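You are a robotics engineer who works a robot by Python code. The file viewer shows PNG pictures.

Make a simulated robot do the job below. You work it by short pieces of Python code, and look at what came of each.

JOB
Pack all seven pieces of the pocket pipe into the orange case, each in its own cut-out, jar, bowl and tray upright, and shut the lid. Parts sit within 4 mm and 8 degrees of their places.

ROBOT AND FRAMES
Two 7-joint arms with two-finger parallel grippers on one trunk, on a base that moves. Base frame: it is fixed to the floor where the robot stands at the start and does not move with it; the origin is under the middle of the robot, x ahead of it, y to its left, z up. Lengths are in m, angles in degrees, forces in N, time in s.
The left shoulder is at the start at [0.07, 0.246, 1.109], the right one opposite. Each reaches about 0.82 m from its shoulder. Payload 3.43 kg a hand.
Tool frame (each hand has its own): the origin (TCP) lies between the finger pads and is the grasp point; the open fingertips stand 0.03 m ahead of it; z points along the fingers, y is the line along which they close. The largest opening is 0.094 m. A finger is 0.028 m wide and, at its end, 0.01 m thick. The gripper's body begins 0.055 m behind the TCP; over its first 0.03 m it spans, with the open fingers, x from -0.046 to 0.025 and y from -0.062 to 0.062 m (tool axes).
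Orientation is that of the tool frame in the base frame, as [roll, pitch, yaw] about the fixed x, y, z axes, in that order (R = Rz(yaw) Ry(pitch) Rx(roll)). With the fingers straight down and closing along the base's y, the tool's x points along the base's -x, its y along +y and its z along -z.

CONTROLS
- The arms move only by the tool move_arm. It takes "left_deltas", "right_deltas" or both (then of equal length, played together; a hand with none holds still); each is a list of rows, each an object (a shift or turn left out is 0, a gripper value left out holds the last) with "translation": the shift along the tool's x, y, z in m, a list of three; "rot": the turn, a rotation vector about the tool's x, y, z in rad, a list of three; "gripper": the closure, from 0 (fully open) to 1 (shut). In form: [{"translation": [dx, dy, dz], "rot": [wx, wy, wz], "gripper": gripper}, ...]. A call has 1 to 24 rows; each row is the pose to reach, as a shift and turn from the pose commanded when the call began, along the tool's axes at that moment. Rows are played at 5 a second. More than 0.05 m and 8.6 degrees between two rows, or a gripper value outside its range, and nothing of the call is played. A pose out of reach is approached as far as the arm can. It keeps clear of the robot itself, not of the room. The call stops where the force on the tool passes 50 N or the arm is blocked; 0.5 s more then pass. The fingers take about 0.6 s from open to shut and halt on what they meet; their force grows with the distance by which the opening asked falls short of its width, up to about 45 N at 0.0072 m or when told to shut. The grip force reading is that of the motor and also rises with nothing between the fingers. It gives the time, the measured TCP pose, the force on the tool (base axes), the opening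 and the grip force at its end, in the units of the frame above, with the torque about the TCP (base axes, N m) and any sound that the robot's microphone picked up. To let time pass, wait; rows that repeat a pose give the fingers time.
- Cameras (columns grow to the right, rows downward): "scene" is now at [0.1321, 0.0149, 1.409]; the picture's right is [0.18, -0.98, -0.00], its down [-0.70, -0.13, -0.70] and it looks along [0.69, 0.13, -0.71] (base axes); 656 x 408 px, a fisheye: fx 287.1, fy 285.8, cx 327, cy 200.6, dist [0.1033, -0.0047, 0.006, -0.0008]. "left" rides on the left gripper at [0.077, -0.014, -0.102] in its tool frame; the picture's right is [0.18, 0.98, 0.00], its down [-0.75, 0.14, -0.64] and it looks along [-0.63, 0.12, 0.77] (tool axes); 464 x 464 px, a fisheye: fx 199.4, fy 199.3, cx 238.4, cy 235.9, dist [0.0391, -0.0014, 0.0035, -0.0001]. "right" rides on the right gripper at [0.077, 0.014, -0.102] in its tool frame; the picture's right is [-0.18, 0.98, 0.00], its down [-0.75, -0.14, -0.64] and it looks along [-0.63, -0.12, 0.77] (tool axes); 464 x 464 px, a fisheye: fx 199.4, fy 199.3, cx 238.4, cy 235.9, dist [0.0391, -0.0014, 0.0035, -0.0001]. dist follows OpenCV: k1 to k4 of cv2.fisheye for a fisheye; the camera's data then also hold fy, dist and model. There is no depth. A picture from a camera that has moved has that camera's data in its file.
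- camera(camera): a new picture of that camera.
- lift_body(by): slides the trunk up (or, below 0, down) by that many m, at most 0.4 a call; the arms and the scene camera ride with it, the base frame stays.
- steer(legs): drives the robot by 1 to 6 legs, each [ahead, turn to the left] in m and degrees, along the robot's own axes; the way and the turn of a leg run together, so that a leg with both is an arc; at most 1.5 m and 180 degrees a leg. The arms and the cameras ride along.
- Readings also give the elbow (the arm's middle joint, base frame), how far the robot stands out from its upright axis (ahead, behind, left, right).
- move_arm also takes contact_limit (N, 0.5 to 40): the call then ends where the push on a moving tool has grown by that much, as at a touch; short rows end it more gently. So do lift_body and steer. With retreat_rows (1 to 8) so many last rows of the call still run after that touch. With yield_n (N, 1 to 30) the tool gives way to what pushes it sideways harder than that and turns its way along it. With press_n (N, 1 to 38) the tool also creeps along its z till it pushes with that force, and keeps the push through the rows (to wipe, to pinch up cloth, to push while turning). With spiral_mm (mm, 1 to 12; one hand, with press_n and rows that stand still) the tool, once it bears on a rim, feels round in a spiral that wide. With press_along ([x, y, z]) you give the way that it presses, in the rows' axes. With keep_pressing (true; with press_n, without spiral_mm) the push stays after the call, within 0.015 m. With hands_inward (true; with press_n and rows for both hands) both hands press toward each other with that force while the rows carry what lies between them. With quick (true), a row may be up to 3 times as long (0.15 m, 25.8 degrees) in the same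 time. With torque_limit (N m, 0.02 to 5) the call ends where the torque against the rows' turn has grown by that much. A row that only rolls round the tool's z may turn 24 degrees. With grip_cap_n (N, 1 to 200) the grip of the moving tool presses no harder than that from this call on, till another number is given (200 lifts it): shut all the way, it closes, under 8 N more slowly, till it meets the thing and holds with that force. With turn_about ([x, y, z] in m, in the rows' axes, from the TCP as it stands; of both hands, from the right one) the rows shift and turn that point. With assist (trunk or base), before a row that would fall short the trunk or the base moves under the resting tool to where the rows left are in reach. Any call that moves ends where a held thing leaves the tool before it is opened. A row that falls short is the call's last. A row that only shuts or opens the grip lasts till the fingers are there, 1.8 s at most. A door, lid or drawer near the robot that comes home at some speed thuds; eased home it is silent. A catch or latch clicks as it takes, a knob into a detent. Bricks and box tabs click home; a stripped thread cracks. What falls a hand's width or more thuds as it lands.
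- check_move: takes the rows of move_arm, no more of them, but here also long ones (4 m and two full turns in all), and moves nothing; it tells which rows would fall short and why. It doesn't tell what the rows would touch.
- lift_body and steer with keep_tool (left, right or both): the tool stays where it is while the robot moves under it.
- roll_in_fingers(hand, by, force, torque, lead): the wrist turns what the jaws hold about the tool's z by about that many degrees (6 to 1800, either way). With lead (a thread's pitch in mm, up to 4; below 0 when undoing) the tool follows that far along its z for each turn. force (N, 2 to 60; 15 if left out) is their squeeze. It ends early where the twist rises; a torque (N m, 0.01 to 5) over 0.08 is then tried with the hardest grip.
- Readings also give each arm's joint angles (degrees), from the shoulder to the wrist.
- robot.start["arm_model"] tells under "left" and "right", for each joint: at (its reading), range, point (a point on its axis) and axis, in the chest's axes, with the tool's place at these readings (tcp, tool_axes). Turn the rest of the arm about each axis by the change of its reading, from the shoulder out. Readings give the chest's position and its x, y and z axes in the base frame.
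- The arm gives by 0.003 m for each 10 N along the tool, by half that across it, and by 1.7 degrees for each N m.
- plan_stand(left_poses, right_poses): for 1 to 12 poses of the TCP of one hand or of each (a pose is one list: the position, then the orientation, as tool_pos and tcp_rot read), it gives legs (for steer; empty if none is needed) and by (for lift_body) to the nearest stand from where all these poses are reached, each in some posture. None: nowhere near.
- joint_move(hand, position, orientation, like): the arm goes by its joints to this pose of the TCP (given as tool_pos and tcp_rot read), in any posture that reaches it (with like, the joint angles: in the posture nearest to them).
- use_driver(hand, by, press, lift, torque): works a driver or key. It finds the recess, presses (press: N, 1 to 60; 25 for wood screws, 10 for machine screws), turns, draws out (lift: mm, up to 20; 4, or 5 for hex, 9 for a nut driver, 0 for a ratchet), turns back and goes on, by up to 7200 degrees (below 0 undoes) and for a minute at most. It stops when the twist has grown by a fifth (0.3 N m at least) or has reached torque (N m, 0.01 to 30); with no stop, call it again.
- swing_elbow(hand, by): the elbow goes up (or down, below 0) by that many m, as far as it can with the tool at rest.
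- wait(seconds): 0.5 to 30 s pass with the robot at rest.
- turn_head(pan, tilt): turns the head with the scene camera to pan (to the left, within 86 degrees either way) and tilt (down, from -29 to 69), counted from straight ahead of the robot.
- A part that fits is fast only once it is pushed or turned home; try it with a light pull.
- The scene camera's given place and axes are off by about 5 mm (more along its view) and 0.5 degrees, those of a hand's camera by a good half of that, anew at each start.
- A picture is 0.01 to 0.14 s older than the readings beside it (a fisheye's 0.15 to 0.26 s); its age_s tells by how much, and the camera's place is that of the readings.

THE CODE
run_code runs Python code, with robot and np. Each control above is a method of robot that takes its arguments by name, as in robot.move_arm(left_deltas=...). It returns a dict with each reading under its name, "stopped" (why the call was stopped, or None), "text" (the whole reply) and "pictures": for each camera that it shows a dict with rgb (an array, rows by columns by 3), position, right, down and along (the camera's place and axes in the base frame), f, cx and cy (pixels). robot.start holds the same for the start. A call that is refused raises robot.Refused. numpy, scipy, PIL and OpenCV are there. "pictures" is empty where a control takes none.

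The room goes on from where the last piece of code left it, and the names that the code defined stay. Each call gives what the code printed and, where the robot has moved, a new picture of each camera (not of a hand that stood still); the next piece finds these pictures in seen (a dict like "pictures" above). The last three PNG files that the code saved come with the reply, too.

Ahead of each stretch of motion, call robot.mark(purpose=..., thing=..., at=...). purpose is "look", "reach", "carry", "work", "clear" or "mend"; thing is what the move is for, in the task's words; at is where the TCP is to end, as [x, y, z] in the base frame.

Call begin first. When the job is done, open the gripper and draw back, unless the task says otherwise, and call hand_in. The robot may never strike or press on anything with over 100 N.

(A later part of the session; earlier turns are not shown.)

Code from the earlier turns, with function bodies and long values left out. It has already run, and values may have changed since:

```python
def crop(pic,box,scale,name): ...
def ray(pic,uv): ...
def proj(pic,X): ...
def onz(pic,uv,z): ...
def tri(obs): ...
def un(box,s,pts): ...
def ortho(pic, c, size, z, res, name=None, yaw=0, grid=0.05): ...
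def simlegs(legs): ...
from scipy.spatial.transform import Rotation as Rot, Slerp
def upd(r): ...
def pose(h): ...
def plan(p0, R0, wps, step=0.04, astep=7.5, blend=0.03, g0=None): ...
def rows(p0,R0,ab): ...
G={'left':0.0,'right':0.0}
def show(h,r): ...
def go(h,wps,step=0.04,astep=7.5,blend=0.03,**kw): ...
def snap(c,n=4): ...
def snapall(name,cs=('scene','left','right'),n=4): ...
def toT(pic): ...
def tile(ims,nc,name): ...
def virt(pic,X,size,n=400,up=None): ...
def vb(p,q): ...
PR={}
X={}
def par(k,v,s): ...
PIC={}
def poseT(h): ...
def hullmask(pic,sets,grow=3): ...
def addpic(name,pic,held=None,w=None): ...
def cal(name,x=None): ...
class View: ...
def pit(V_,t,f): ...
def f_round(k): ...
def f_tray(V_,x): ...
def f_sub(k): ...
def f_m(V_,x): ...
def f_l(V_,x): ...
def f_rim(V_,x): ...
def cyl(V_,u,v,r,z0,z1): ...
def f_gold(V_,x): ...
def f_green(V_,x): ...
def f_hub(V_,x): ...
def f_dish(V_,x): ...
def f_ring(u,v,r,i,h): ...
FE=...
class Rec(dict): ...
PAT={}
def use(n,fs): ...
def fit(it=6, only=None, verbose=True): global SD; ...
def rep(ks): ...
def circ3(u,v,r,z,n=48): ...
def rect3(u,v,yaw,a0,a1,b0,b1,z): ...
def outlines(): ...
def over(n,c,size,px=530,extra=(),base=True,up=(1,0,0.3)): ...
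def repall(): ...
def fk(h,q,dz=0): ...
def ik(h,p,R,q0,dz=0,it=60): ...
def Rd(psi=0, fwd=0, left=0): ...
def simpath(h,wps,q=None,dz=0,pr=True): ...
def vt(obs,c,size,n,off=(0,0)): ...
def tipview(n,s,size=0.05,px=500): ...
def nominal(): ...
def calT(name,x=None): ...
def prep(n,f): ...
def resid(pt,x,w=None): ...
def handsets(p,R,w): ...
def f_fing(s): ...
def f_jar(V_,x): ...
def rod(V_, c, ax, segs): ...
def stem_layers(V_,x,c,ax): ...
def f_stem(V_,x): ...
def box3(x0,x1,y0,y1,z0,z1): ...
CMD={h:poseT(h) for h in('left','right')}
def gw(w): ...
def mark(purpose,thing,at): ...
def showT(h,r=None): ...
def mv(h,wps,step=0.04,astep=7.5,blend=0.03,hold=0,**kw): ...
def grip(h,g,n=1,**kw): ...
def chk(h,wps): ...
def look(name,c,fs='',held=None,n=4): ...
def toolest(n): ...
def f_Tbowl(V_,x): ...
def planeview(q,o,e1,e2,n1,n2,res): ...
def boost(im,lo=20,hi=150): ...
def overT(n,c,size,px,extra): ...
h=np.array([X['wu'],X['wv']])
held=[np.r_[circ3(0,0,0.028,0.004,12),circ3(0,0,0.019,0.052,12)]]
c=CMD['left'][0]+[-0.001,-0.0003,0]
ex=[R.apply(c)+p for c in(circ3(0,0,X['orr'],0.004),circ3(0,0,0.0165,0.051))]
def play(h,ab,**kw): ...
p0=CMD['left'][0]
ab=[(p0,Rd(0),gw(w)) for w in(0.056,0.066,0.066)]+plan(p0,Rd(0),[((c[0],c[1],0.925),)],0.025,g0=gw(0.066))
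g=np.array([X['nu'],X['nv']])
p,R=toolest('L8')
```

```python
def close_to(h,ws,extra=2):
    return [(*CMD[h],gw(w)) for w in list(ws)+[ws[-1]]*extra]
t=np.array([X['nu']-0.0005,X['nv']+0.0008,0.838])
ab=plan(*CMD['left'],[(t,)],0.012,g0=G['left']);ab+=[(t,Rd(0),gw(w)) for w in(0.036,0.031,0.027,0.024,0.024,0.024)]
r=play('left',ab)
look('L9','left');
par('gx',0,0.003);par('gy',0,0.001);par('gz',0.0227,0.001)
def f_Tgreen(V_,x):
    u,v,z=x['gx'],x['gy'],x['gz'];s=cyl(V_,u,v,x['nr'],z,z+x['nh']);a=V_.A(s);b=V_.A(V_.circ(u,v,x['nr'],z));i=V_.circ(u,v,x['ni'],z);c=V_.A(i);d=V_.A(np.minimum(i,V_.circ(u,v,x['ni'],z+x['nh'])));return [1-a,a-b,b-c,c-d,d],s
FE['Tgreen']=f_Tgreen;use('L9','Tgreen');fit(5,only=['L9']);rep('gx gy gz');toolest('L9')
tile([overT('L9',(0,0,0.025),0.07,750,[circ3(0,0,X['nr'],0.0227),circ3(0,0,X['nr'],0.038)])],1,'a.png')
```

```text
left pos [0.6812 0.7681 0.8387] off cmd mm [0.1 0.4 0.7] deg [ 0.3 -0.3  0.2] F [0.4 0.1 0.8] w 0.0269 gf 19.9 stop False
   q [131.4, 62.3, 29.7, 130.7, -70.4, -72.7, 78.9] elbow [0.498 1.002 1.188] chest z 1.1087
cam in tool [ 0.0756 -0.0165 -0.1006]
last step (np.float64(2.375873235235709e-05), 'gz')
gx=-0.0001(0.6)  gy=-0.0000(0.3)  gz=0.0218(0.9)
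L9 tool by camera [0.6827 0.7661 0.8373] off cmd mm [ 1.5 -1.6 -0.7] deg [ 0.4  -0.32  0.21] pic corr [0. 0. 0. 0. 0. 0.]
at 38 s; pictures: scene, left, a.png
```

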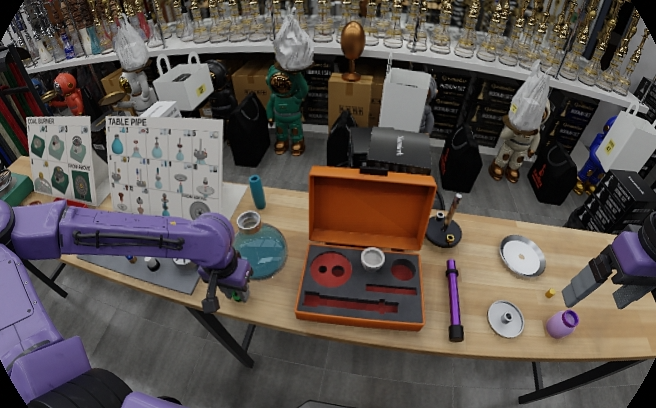

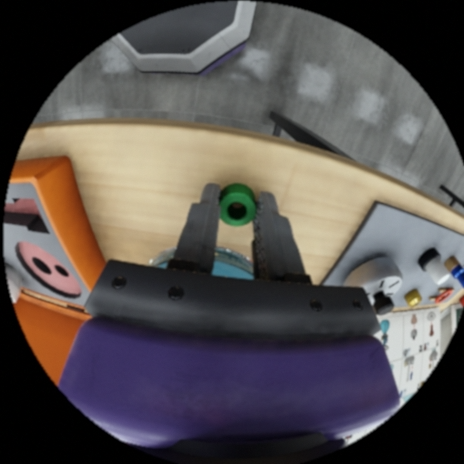

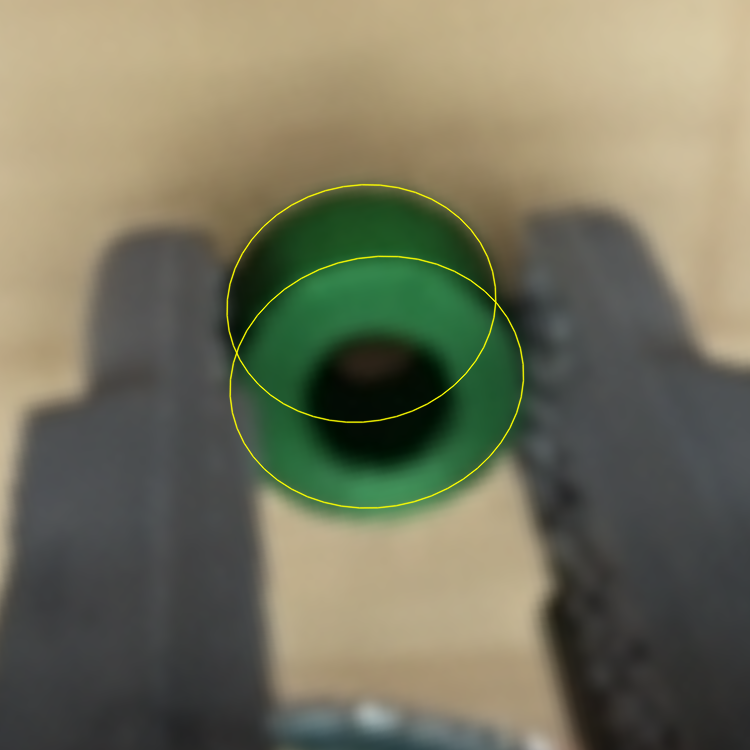

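```python
_addpic=addpic
def addpic(name,pic,held=None,w=None):
    _addpic(name,pic,held,w)
    for i in range(3):PR[f'{name}_{i}']=(0,0.0008)
for n in PIC:
    for i in range(3):PR[f'{n}_{i}']=(0,0.0008)
h=np.array([X['bu'],X['bv']])
mark('carry','grommet',(*h,0.864))
r=mv('left',[((0.678,0.765,0.885),Rd(0)),((0.69,0.64,0.915),Rd(-35)),((h[0]-0.005,h[1]+0.005,0.905),Rd(-85)),((*h,0.89),Rd(-87),None,0.015),((*h,0.876),None,None,0.01)],step=0.035,blend=0.02,hold=1)
held=[np.r_[circ3(0,0,0.015,0.021,12),circ3(0,0,0.015,0.038,12)]]
look('L10','left','t s m l rim Tgreen',held=held);fit(5,only=['L10']);p,R=toolest('L10');rep('bu bv br bz tz gx gy gz')
print('err mm',(R.apply([X['gx'],X['gy'],0.037])+p-[X['bu'],X['bv'],X['tz']])*1000)
ex=[R.apply(c)+p for c in(circ3(X['gx'],X['gy'],X['nr'],X['gz']),circ3(X['gx'],X['gy'],X['nr'],0.037))]
tile([over('L10',(*h,0.835),0.12,750,extra=ex)],1,'a.png')
```

```text
left pos [0.776  0.554  0.8748] off cmd mm [-0.1  0.5 -1.2] deg [0.39 0.12 0.2 ] F [-0.7 -0.   0.6] w 0.0269 gf 19.6 stop False
   q [107.0, 22.6, 64.1, 99.1, -53.1, -82.4, 7.0] elbow [0.641 0.838 1.175] chest z 1.1091
cam in tool [ 0.0768 -0.0134 -0.1016]
last step (np.float64(6.686098401362279e-05), 'left3')
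L10 tool by camera [0.7768 0.5526 0.8761] off cmd mm [ 0.8 -0.9  0.1] deg [0.33 0.01 0.12] pic corr [-0.4  1.7 -0.6 -0.3 -0.3 -0. ]
bu=0.7765(0.3)  bv=0.5539(0.3)  br=0.0148(0.0)  bz=0.8139(0.6)  tz=0.8309(0.5)  gx=0.0001(0.5)  gy=-0.0001(0.2)  gz=0.0212(0.8)
err mm [ 0.2767 -0.9329  8.1763]
at 42 s; pictures: scene, left, a.png
```

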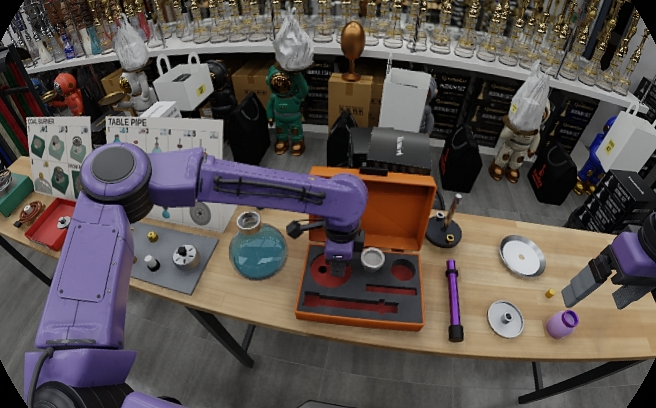

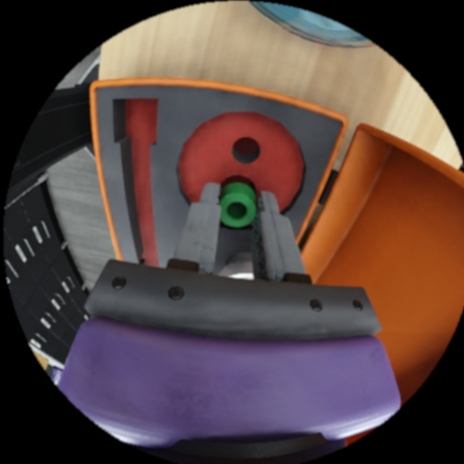

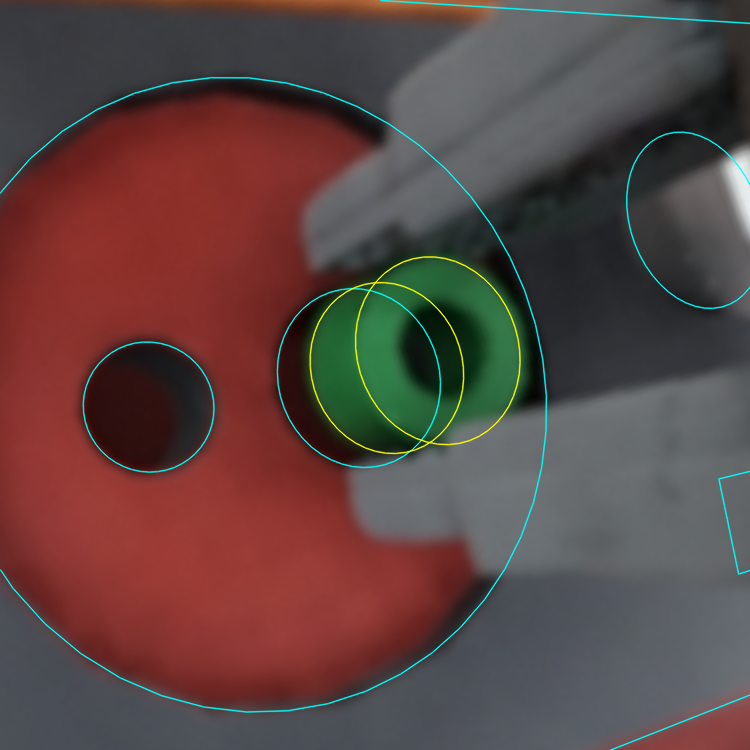

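```python
c=CMD['left'][0]+[-0.0002,0.0007,0]
r=mv('left',[((c[0],c[1],0.873),),((c[0],c[1],0.8625),)],step=0.003,blend=0.001,contact_limit=4)
look('L11','left','t s m l rim Tgreen',held=held);fit(4,only=['L11']);p,R=toolest('L11')
print('err mm',(R.apply([X['gx'],X['gy'],0.037])+p-[X['bu'],X['bv'],X['tz']])*1000)
ex=[R.apply(c)+p for c in(circ3(X['gx'],X['gy'],X['nr'],X['gz']),)]
tile([over('L11',(*h,0.835),0.12,750,extra=ex),over('L11',(*h,0.835),0.12,750,base=False)],2,'a.png')
```

```text
left pos [0.7773 0.5528 0.8619] off cmd mm [ 1.5 -1.5 -0.6] deg [0.4  0.02 0.2 ] F [-0.1 -0.   0.3] w 0.0269 gf 19.3 stop False
   q [104.9, 22.6, 64.2, 98.8, -55.4, -81.7, 7.2] elbow [0.645 0.84  1.169] chest z 1.11
cam in tool [ 0.0782 -0.0135 -0.1029]
last step (np.float64(8.623606592572781e-05), 'L11_2')
L11 tool by camera [0.7774 0.5535 0.8616] off cmd mm [ 1.6 -0.8 -0.9] deg [ 0.33 -0.02  0.21] pic corr [-0.7 -0.6  1.2 -0.1 -0.3 -0. ]
err mm [ 0.6803 -0.1153 -6.2925]
at 43 s; pictures: scene, left, a.png
```

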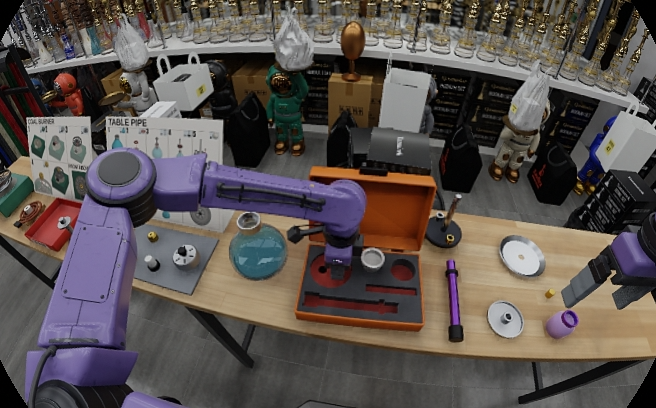

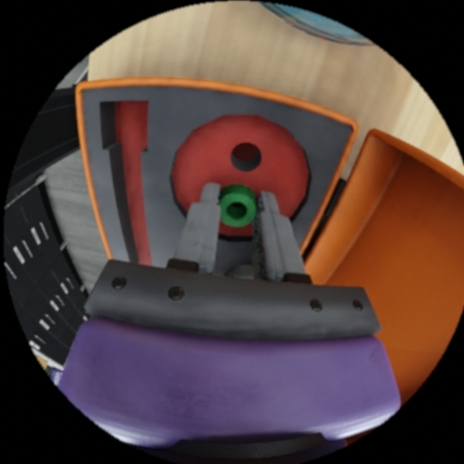

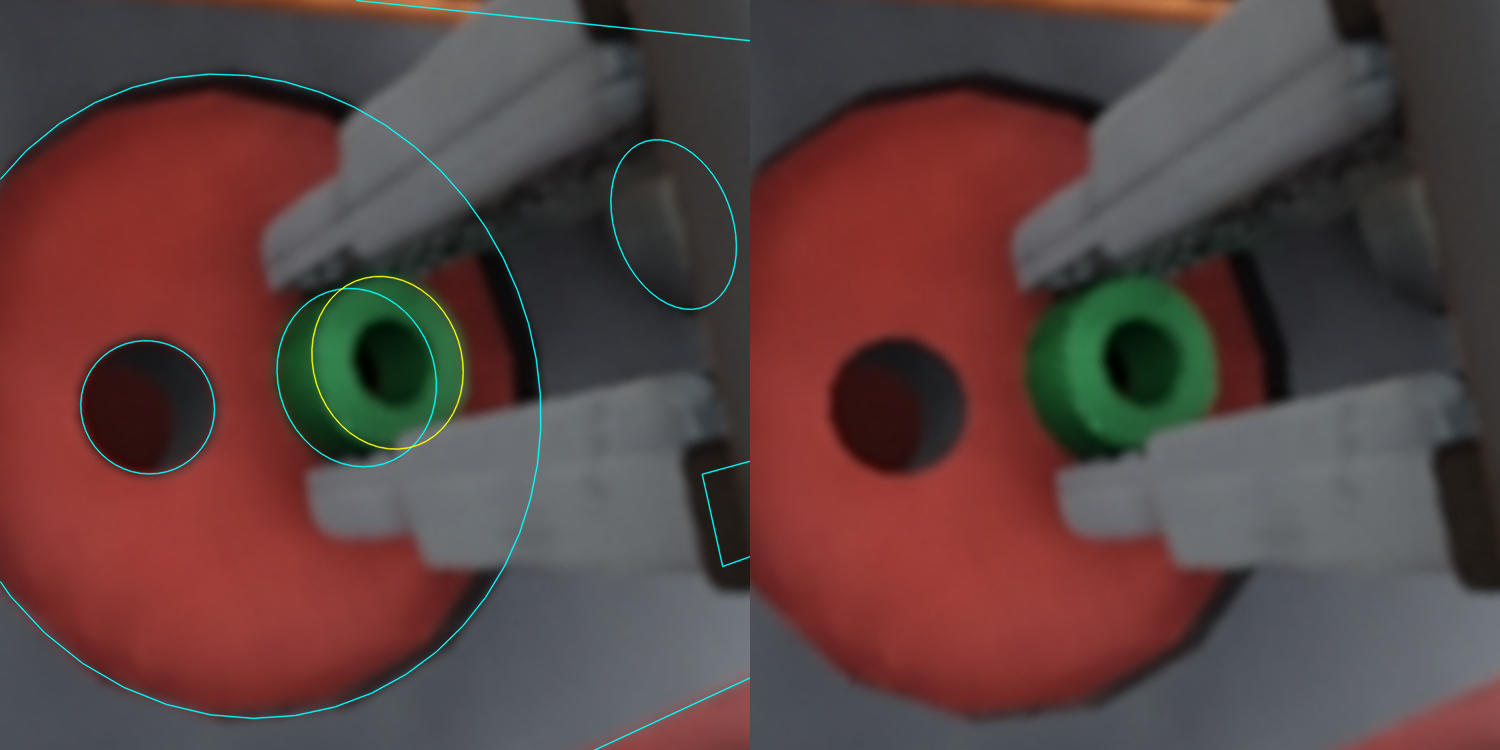

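```python
park=(0.65,0.80,1.0)
mark('clear','grommet',park)
p0,R0=CMD['left']
ab=[(p0,R0,gw(w)) for w in(0.029,0.033,0.033,0.033)]+plan(p0,R0,[((p0[0],p0[1],0.92),None,None,0.025),((0.69,0.63,0.98),),(park,)],0.04,g0=gw(0.033))
r=play('left',ab)
p,R=toolest('R2h');p2,R2=poseT('right');p3=PIC['Ar']['toolT'][0]
CMD['right']=((p+p2+p3+toolest('Ar')[0])/4,R2)
g=np.array([X['gu'],X['gv']]);rep('gu gv gr gh su sv sr sz tz')
chk('right',[((*g,0.95),Rd(80)),((*g,0.84),Rd(90)),((0.75,0.3,0.95),Rd(90)),((0.775,0.589,0.86),Rd(93))])
mark('reach','brass cap',(*g,0.841))
r=mv('right',[((g[0]-0.01,g[1]+0.01,0.95),Rd(80),gw(0.034)),((*g,0.91),Rd(90)),((*g,0.868),None,None,0.02)],hold=1)
look('R1','right','gold Tf1 Tf2');look('S4','scene','t s j m l rim bowl3');fit(5,only=['R1','S4']);p,R=toolest('R1');rep('gu gv gr gh right0 right1 right2')
tile([over('R1',(*g,0.81),0.1,750),over('S4',(0.775,0.56,0.83),0.14,750,base=False)],2,'a.png')
```

```text
left pos [0.6494 0.7991 1.    ] off cmd mm [-0.6 -0.9 -0. ] deg [-0.09 -0.21  0.2 ] F [-0.7  0.7 -1. ] w 0.0327 gf 0.0 stop False
   q [137.9, 85.4, 58.1, 136.4, -34.5, -121.4, 5.6] elbow [0.417 1.038 1.134] chest z 1.1097
R2h tool by camera [0.6374 0.1454 1.0917] off cmd mm [-0.3  0.1 -0.5] deg [-0.02 -0.02 -0.07] pic corr [0. 0. 0. 0. 0. 0.]
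Ar tool by camera [0.6379 0.1459 1.0907] off cmd mm [ 0.2  0.5 -1.5] deg [-0.06 -0.04 -0.04] pic corr [ 0.7 -0.1  1.4 -0.2  0.5 -1.4]
gu=0.7927(0.7)  gv=0.0109(0.7)  gr=0.0088(0.2)  gh=0.0205(0.6)  su=0.7749(0.3)  sv=0.5891(0.3)  sr=0.0097(0.0)  sz=0.8107(0.9)  tz=0.8309(0.5)
every row is in reach
right pos [0.7932 0.0122 0.869 ] off cmd mm [0.5 1.3 1. ] deg [ 0.2 -0.   0. ] F [ 1.   0.1 -0.2] w 0.0341 gf 0.1 stop False
   q [117.8, 76.6, 49.1, 89.7, 69.6, 91.1, 73.3] elbow [ 0.468 -0.017  1.133] chest z 1.1097
cam in tool [ 0.076   0.0161 -0.1013]
last step (np.float64(0.0002616406291867619), 'gh')
R1 tool by camera [0.7916 0.012  0.8677] off cmd mm [-1.1  1.1 -0.3] deg [ 0.1  -0.02  0.09] pic corr [-0.4 -1.  -0.3  0.3 -0.1 -0. ]
gu=0.7920(0.5)  gv=0.0121(0.5)  gr=0.0085(0.1)  gh=0.0213(0.5)  right0=0.0000(0.2)  right1=-0.0037(0.2)  right2=-0.0033(0.4)
at 51 s; pictures: scene, right, left, a.png
```

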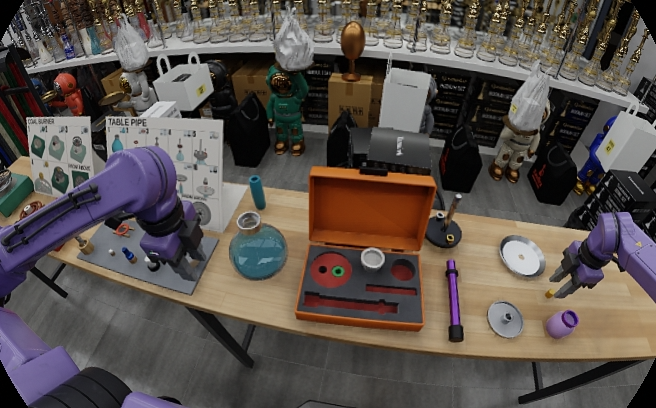

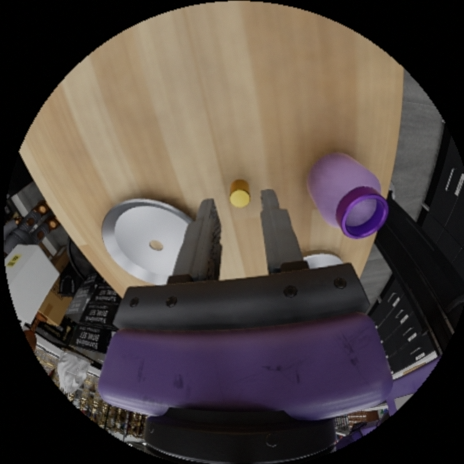

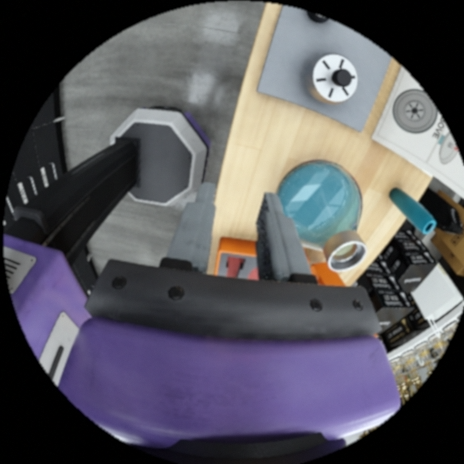

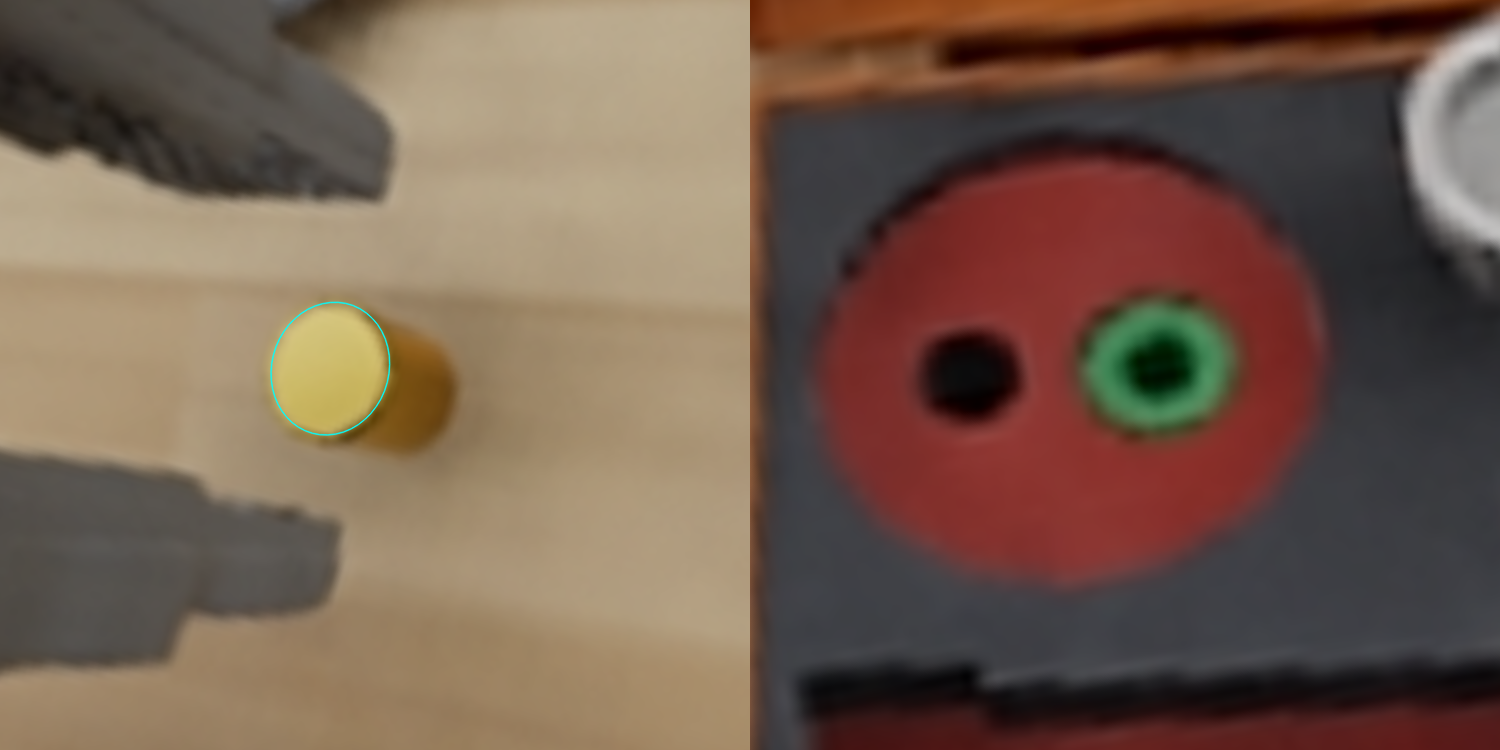

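```python
t=np.array([CMD['right'][0][0],CMD['right'][0][1],0.8435])
ab=plan(*CMD['right'],[(t,)],0.012,g0=G['right']);ab+=[(t,Rd(90),gw(w)) for w in(0.027,0.021,0.017,0.014,0.014,0.014)]
r=play('right',ab)
look('R2','right','jar');use('R1','jar')
par('dx',0,0.003);par('dy',0,0.001);par('dz',0.0218,0.0007)
def f_Tgold(V_,x):
    u,v,z=x['dx'],x['dy'],x['dz'];s=cyl(V_,u,v,x['gr'],z,z+x['gh']);a=V_.A(s);b=V_.A(V_.circ(u,v,x['gr'],z));return [1-a,a-b,b],s
FE['Tgold']=f_Tgold;use('R2','Tgold');fit(5,only=['R2','R1']);rep('dx dy dz au av ah ar abr');toolest('R2')
tile([overT('R2',(0,0,0.025),0.07,750,[circ3(0,0,X['gr'],0.022),circ3(0,0,X['gr'],0.043)]),over('R2',(0.70,0.015,0.83),0.1,750,up=(0,0,1))],2,'a.png')
```

```text
right pos [0.793  0.0115 0.8432] off cmd mm [ 0.3  0.6 -0.3] deg [ 0.2 -0.   0. ] F [0.1 0.6 0.1] w 0.0169 gf 15.3 stop False
   q [114.3, 75.5, 48.6, 88.6, 71.7, 86.1, 75.2] elbow [ 0.475 -0.017  1.13 ] chest z 1.1097
cam in tool [ 0.0762  0.0152 -0.1028]
last step (np.float64(9.886045508562039e-05), 'R2_0')
dx=-0.0004(0.5)  dy=-0.0002(0.3)  dz=0.0217(0.7)  au=0.7016(0.4)  av=0.0153(0.4)  ah=0.0634(0.4)  ar=0.0196(0.2)  abr=0.0268(0.4)
R2 tool by camera [0.7926 0.012  0.8433] off cmd mm [-0.1  1.2 -0.2] deg [ 0.12  0.03 -0.02] pic corr [-0.6 -0.3  0.5  0.1 -0.2 -0.1]
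at 54 s; pictures: scene, right, a.png
```

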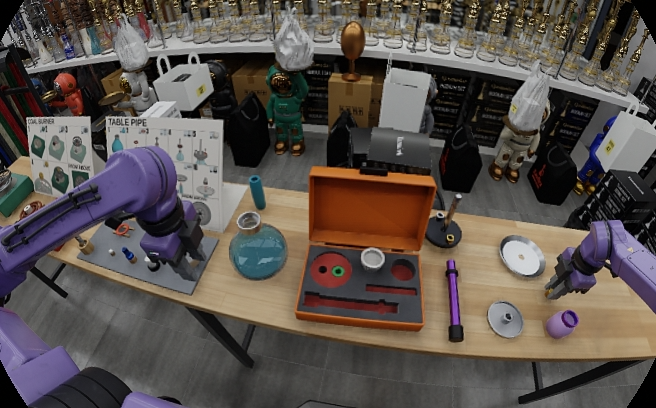

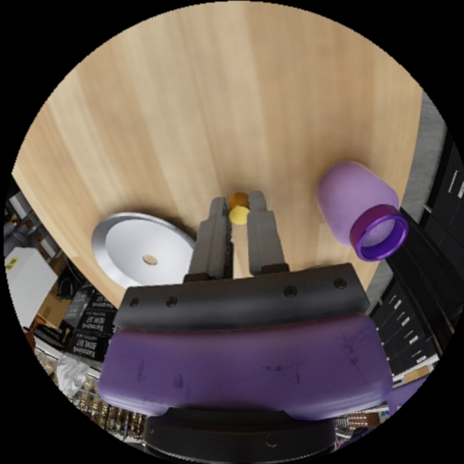

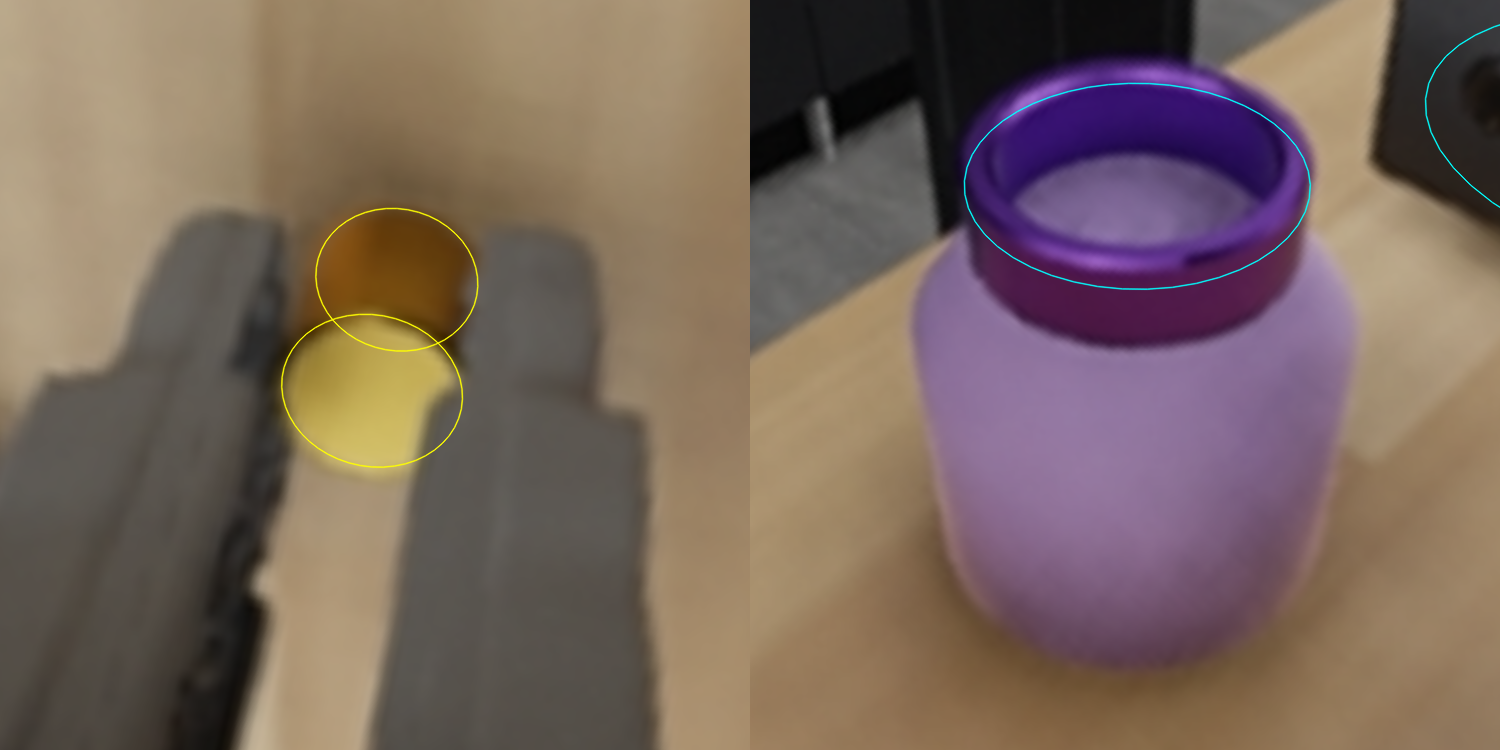

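```python
del PAT[('R2','jar')];del PAT[('R1','jar')]
h=np.array([X['su'],X['sv']])
mark('carry','brass cap',(*h,0.862))
r=mv('right',[((0.79,0.02,0.905),Rd(90)),((0.745,0.30,0.945),),((0.755,0.54,0.94),Rd(93)),((*h,0.91),None,None,0.025),((*h,0.881),None,None,0.012)],step=0.042,blend=0.025,hold=1)
held=[np.r_[circ3(0,0,0.0095,0.021,12),circ3(0,0,0.0095,0.043,12)]]
look('R3','right','t m l rim Tgold bowl3',held=held);fit(5,only=['R3']);p,R=toolest('R3');rep('su sv sr sz tz dx dy dz o3u o3v o3h right0 right1 right2')
print('err mm',(R.apply([X['dx'],X['dy'],0.043])+p-[X['su'],X['sv'],X['tz']])*1000)
ex=[R.apply(c)+p for c in(circ3(X['dx'],X['dy'],X['gr'],X['dz']),circ3(X['dx'],X['dy'],X['gr'],0.043))]
tile([over('R3',(*h,0.835),0.12,750,extra=ex)],1,'a.png')
```

```text
right pos [0.7742 0.59   0.881 ] off cmd mm [-0.7  0.9 -0. ] deg [-0.21  0.09  0.1 ] F [-0.3 -0.1 -0.9] w 0.0169 gf 15.1 stop False
   q [100.0, 0.9, 72.3, 79.3, 77.2, 89.5, 136.0] elbow [0.663 0.286 1.152] chest z 1.1092
cam in tool [ 0.0781  0.0156 -0.1004]
last step (np.float64(0.00016038199667713725), 'o3h')
R3 tool by camera [0.7742 0.5898 0.8808] off cmd mm [-0.6  0.7 -0.2] deg [-0.1  -0.06  0.12] pic corr [-0.9  1.5 -0.3 -0.3 -0.3 -0.1]
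su=0.7748(0.3)  sv=0.5890(0.2)  sr=0.0096(0.0)  sz=0.8103(0.9)  tz=0.8305(0.4)  dx=-0.0004(0.4)  dy=-0.0001(0.2)  dz=0.0215(0.6)  o3u=0.8009(0.3)  o3v=0.4810(0.3)  o3h=0.0706(0.5)  right0=0.0000(0.2)  right1=-0.0037(0.2)  right2=-0.0033(0.4)
err mm [-0.5294  1.0538  7.2665]
at 58 s; pictures: scene, right, a.png
```

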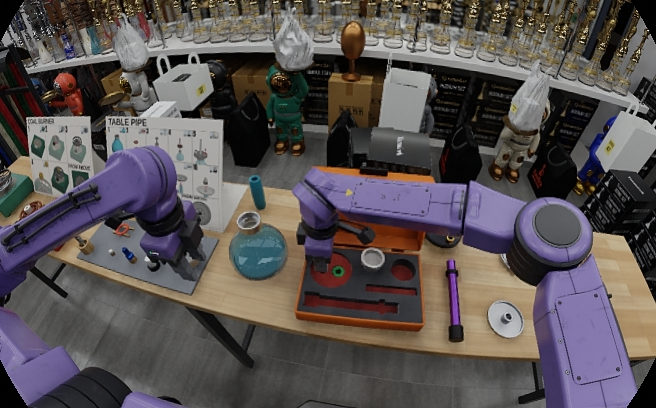

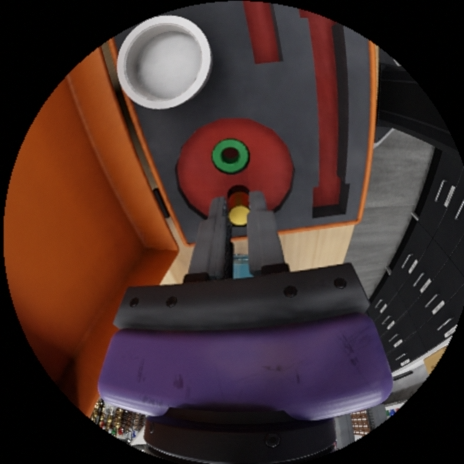

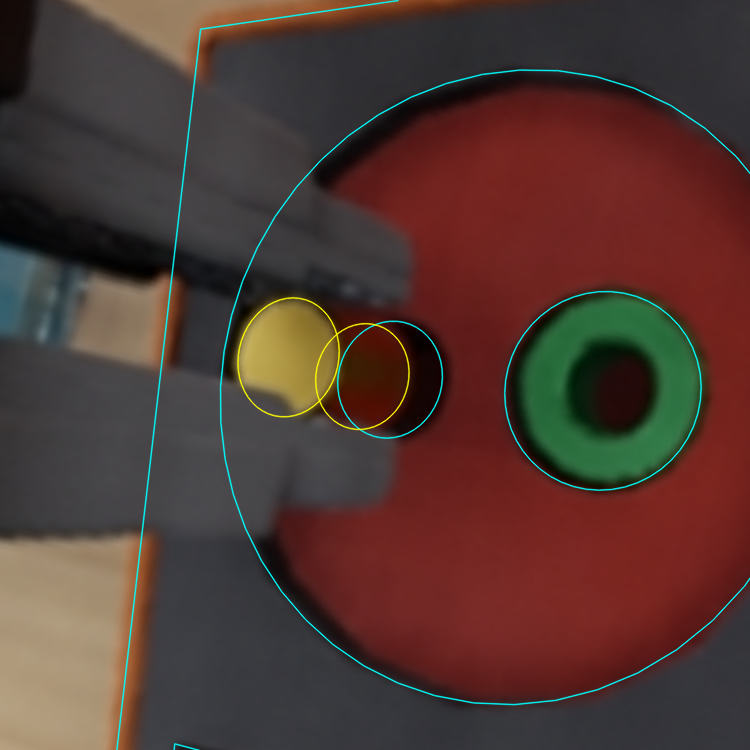

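```python
c=CMD['right'][0]+[0.0005,-0.0011,0]
r=mv('right',[((c[0],c[1],0.878),),((c[0],c[1],0.8618),)],step=0.003,blend=0.001,contact_limit=4)
look('R4','right','t m l rim Tgold bowl3',held=held);fit(4,only=['R4']);p,R=toolest('R4')
print('err mm',(R.apply([X['dx'],X['dy'],0.043])+p-[X['su'],X['sv'],X['tz']])*1000)
ex=[R.apply(c)+p for c in(circ3(X['dx'],X['dy'],X['gr'],X['dz']),)]
tile([over('R4',(*h,0.835),0.1,750,extra=ex),over('R4',(*h,0.835),0.1,750,base=False)],2,'a.png')
rep('yu yv yr yh yhr yhh yhi tu tv tr tz')
```

```text
right pos [0.7744 0.5881 0.8628] off cmd mm [-1.   0.1  1. ] deg [-0.1  -0.01 -0.  ] F [ 0.1 -0.6  0.3] w 0.0169 gf 15.4 stop False
   q [98.0, 0.7, 71.3, 78.7, 76.3, 87.7, 136.6] elbow [0.665 0.282 1.144] chest z 1.1093
cam in tool [ 0.0769  0.0131 -0.1   ]
last step (np.float64(7.94405402066315e-05), 'right3')
R4 tool by camera [0.7757 0.5889 0.861 ] off cmd mm [ 0.3  0.9 -0.8] deg [-0.05 -0.03  0.05] pic corr [-0.   0.6  0.3 -0.4 -0.2  0. ]
err mm [  0.8709   0.1769 -12.4826]
yu=0.7178(0.4)  yv=0.1527(0.4)  yr=0.0459(0.1)  yh=0.0099(0.5)  yhr=0.0114(0.2)  yhh=0.0204(0.4)  yhi=0.0070(0.2)  tu=0.7761(0.3)  tv=0.5701(0.2)  tr=0.0471(0.1)  tz=0.8305(0.4)
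at 60 s; pictures: scene, right, a.png
```

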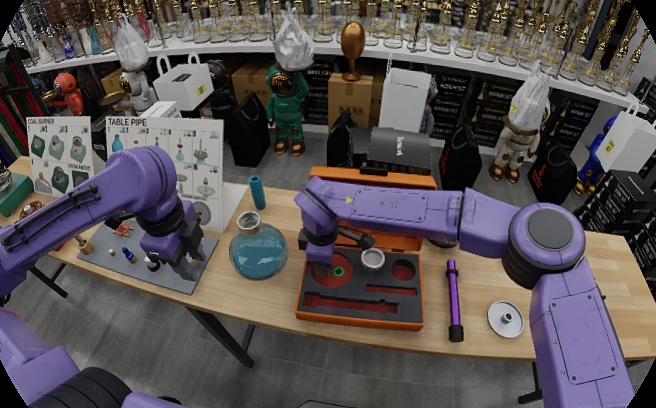

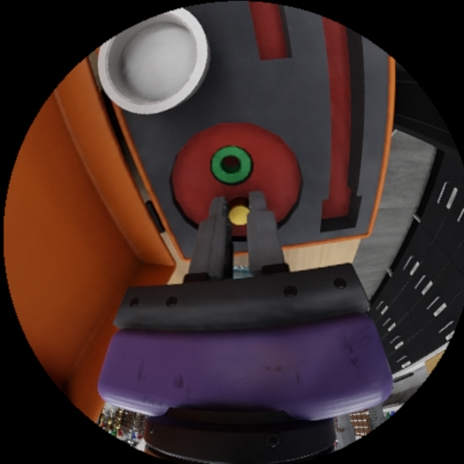

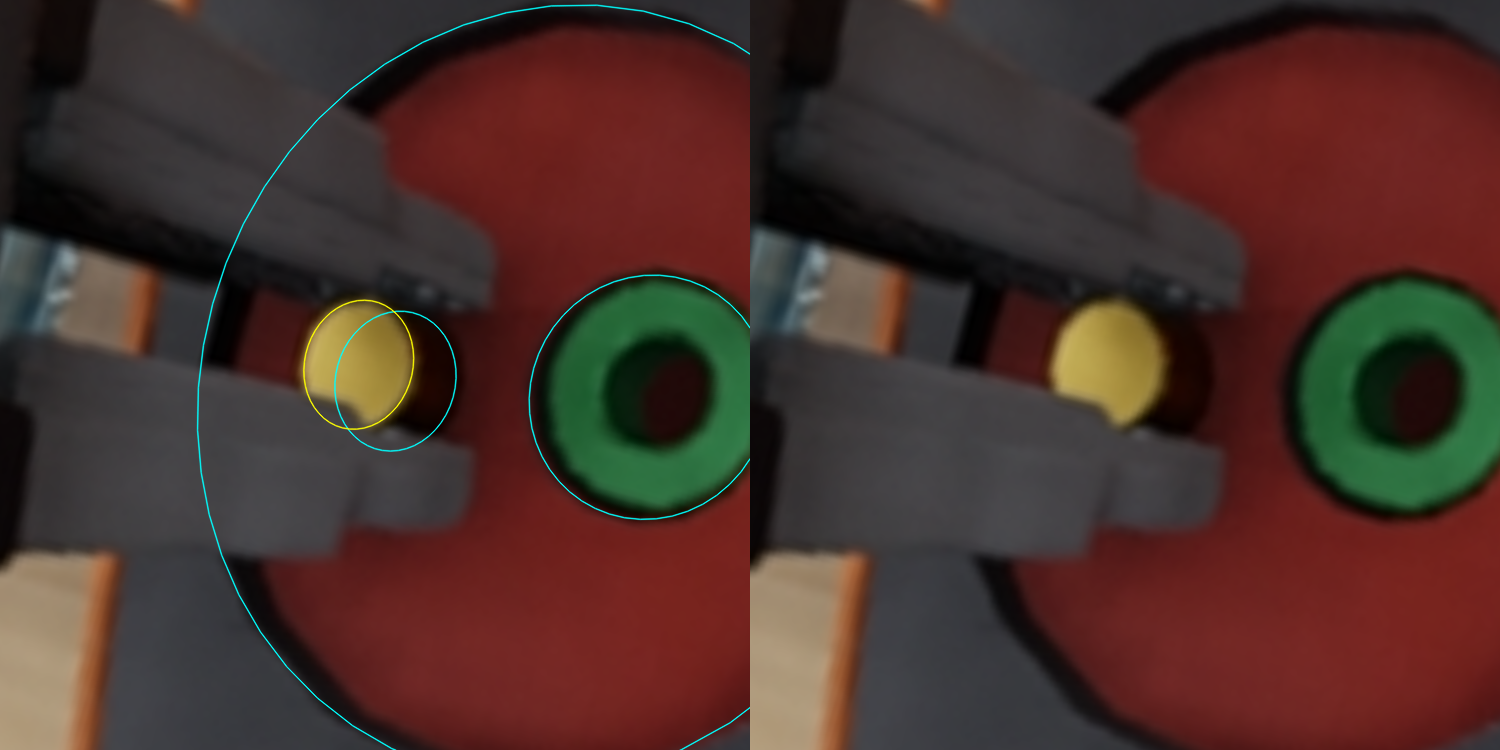

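```python
p0,R0=CMD['right'];mark('clear','brass cap',(p0[0],p0[1],0.915))
r=play('right',[(p0,R0,gw(w)) for w in(0.019,0.023,0.023,0.023)]+plan(p0,R0,[((p0[0],p0[1],0.915),None,None,0.028)],g0=gw(0.023)))
look('R5','right','t m l rim')
g=np.array([X['yu'],X['yv']])
mark('reach','tray',(*g,0.837))
r=mv('right',[((0.735,0.50,0.935),),((0.72,0.21,0.925),Rd(90),gw(0.038)),((*g,0.895),),((*g,0.866),None,None,0.02)],hold=1)
look('R6','right','hub dish Tf1 Tf2');look('S5','scene','t j m l rim bowl3');fit(5,only=['R5','R6','S5']);p,R=toolest('R6');rep('yu yv yr yh yhr yhh yhi')
tile([over('R6',(*g,0.81),0.12,530),over('S5',(0.775,0.56,0.83),0.14,530,base=False),over('R5',(0.775,0.57,0.83),0.1,530)],3,'a.png')
```

```text
right pos [0.7732 0.5884 0.9145] off cmd mm [-2.1  0.4 -0.5] deg [-0.1  -0.01 -0.  ] F [ 0.5  0.1 -0.4] w 0.023 gf 0.1 stop False
   q [103.4, 1.7, 74.1, 80.0, 78.5, 92.8, 134.2] elbow [0.663 0.278 1.167] chest z 1.1092
cam in tool [ 0.0771  0.0135 -0.1019]
right pos [0.7173 0.1533 0.8661] off cmd mm [-0.6  0.6  0.1] deg [-0.   0.2  0.2] F [-0.4  0.4 -0.1] w 0.037 gf 0.0 stop False
   q [120.6, 82.1, 48.6, 121.2, 59.7, 94.1, 99.7] elbow [ 0.44  -0.027  1.125] chest z 1.1092
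cam in tool [ 0.0777  0.0144 -0.1004]
last step (np.float64(8.569002900286101e-05), 'R5_2')
R6 tool by camera [0.7179 0.1541 0.8655] off cmd mm [ 0.   1.4 -0.5] deg [0.15 0.15 0.3 ] pic corr [-0.5  1.5  0.2 -0.6 -0.1 -0. ]
yu=0.7177(0.3)  yv=0.1525(0.3)  yr=0.0459(0.1)  yh=0.0099(0.4)  yhr=0.0113(0.2)  yhh=0.0206(0.4)  yhi=0.0073(0.1)
at 66 s; pictures: scene, right, a.png
```

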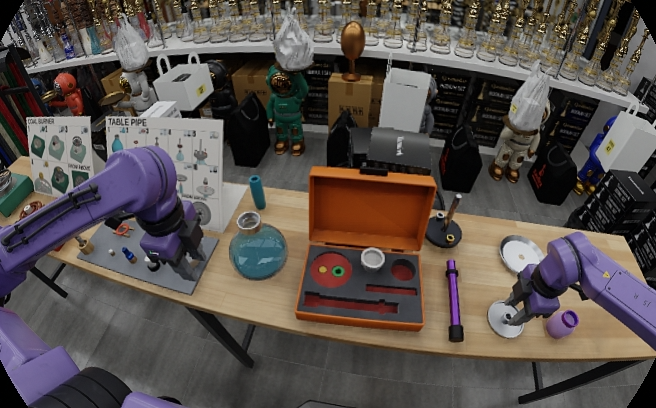

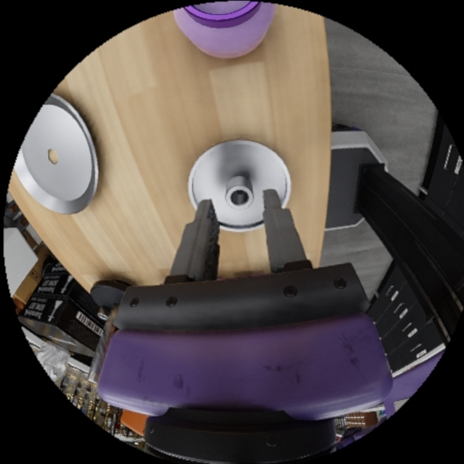

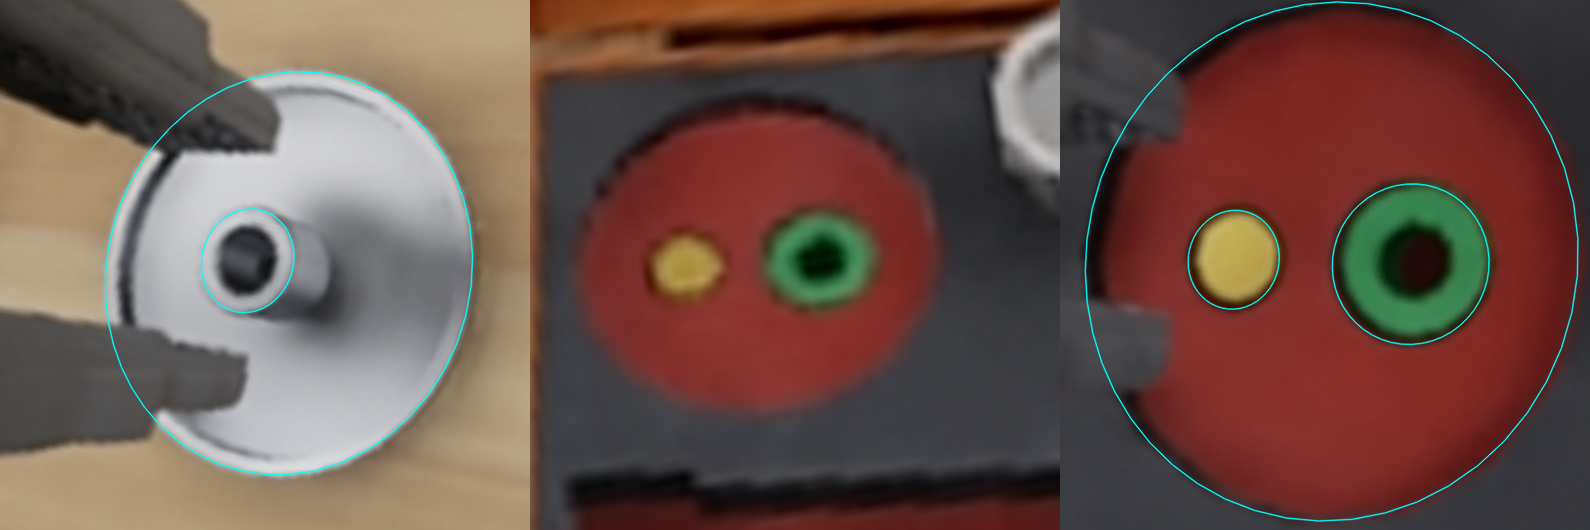

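```python
t=np.array([X['yu'],X['yv']-0.001,0.837])
ab=plan(*CMD['right'],[(t,)],0.012,g0=G['right']);ab+=[(t,Rd(90),gw(w)) for w in(0.031,0.026,0.022,0.019,0.019,0.019)]
r=play('right',ab)
look('R7','right')
par('yx',0,0.002);par('yy',0,0.001);par('yz',0.0366,0.0007)
def f_Ttray(V_,x):
    u,v,z=x['yx'],x['yy'],x['yz'];s=cyl(V_,u,v,x['yhr'],z-x['yhh'],z-0.002);a=V_.A(s);b=V_.A(V_.circ(u,v,x['yhr'],z-x['yhh']));c=V_.A(V_.circ(u,v,x['yhi'],z-x['yhh']));return [1-a,a-b,b-c,c],s
def f_Tdish(V_,x):
    u,v=x['yx'],x['yy'];z=x['yz']-x['yh'];t=V_.circ(u,v,x['yr'],z);a=V_.A(t);i=V_.circ(u,v,x['yr']-0.003,z);b=V_.A(i);c=V_.A(np.minimum(i,V_.circ(u,v,x['yr']-0.004,x['yz']-0.002)));return [1-a,a-b,b-c,c],np.minimum(t,-V_.circ(u,v,0.034,z)-3)
FE['Ttray']=f_Ttray;FE['Tdish']=f_Tdish;use('R7','Ttray Tdish');fit(5,only=['R7']);rep('yx yy yz');toolest('R7')
tr=lambda:[circ3(X['yx'],X['yy'],X['yr'],X['yz']-X['yh']),circ3(X['yx'],X['yy'],X['yhr'],X['yz']-X['yhh'])]
tile([overT('R7',(0,0,0.025),0.11,750,tr())],1,'a.png')
```

```text
right pos [0.7173 0.1528 0.837 ] off cmd mm [-0.3  1.4 -0. ] deg [-0.   0.2  0.2] F [-0.3  0.3  1. ] w 0.0226 gf 20.4 stop False
   q [117.1, 80.6, 46.9, 119.8, 60.0, 87.9, 102.5] elbow [ 0.449 -0.023  1.121] chest z 1.1092
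cam in tool [ 0.077   0.0131 -0.102 ]
last step (np.float64(5.122579576965677e-06), 'yy')
yx=0.0003(0.4)  yy=0.0003(0.2)  yz=0.0365(0.6)
R7 tool by camera [0.7187 0.1532 0.8372] off cmd mm [1.  1.7 0.2] deg [0.17 0.05 0.31] pic corr [0. 0. 0. 0. 0. 0.]
at 68 s; pictures: scene, right, a.png
```

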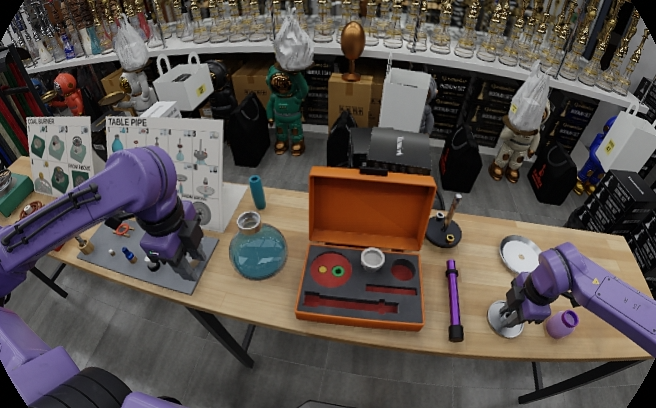

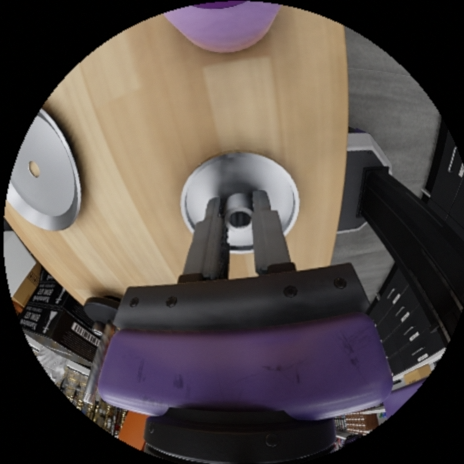

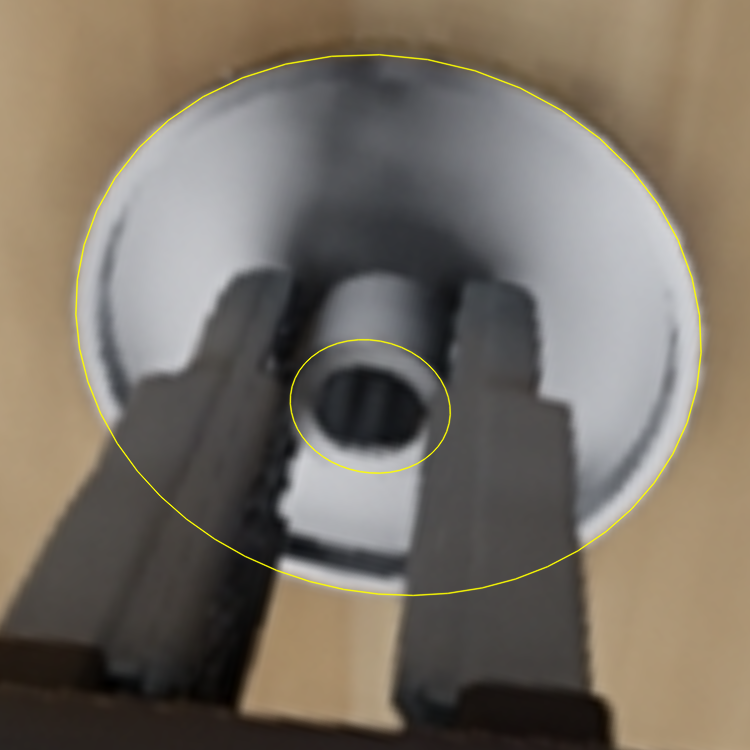

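```python
h=np.array([X['tu'],X['tv']-0.0006])
mark('carry','tray',(*h,0.867))
r=mv('right',[((0.718,0.16,0.89),),((0.72,0.33,0.93),),((0.745,0.53,0.93),Rd(93)),((*h,0.905),None,None,0.022),((*h,0.881),None,None,0.012)],step=0.038,blend=0.022,hold=1)
held=[np.r_[circ3(0,0,0.047,0.026,16),circ3(0,0,0.047,0.037,16)]]
look('R8','right','m l rim Ttray Tdish bowl3',held=held);fit(5,only=['R8']);p,R=toolest('R8');rep('yx yy yz tu tv tz')
print('err mm',(R.apply([X['yx'],X['yy'],X['yz']])+p-[X['tu'],X['tv'],X['tz']])*1000)
tile([over('R8',(*h,0.835),0.13,750,extra=[R.apply(c)+p for c in tr()]),overT('R8',(0,0,0.025),0.11,750,tr())],2,'a.png')
```

```text
right pos [0.775  0.5708 0.8813] off cmd mm [-1.   1.4  0.3] deg [-0.01  0.2   0.  ] F [ 0.3 -0.5 -0.4] w 0.0216 gf 18.2 stop False
   q [100.6, 4.5, 71.7, 82.8, 77.1, 88.7, 136.1] elbow [0.665 0.265 1.154] chest z 1.1098
cam in tool [ 0.0776  0.015  -0.101 ]
last step (np.float64(0.00010147642791144341), 'R8_0')
R8 tool by camera [0.7756 0.57   0.8793] off cmd mm [-0.4  0.6 -1.7] deg [-0.1   0.09  0.03] pic corr [-1.1 -0.5  0.8 -0.1 -0.1  0.2]
yx=0.0003(0.3)  yy=0.0003(0.1)  yz=0.0364(0.5)  tu=0.7759(0.2)  tv=0.5700(0.2)  tz=0.8305(0.4)
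err mm [-0.6475 -0.3703 12.3654]
at 72 s; pictures: scene, right, a.png
```

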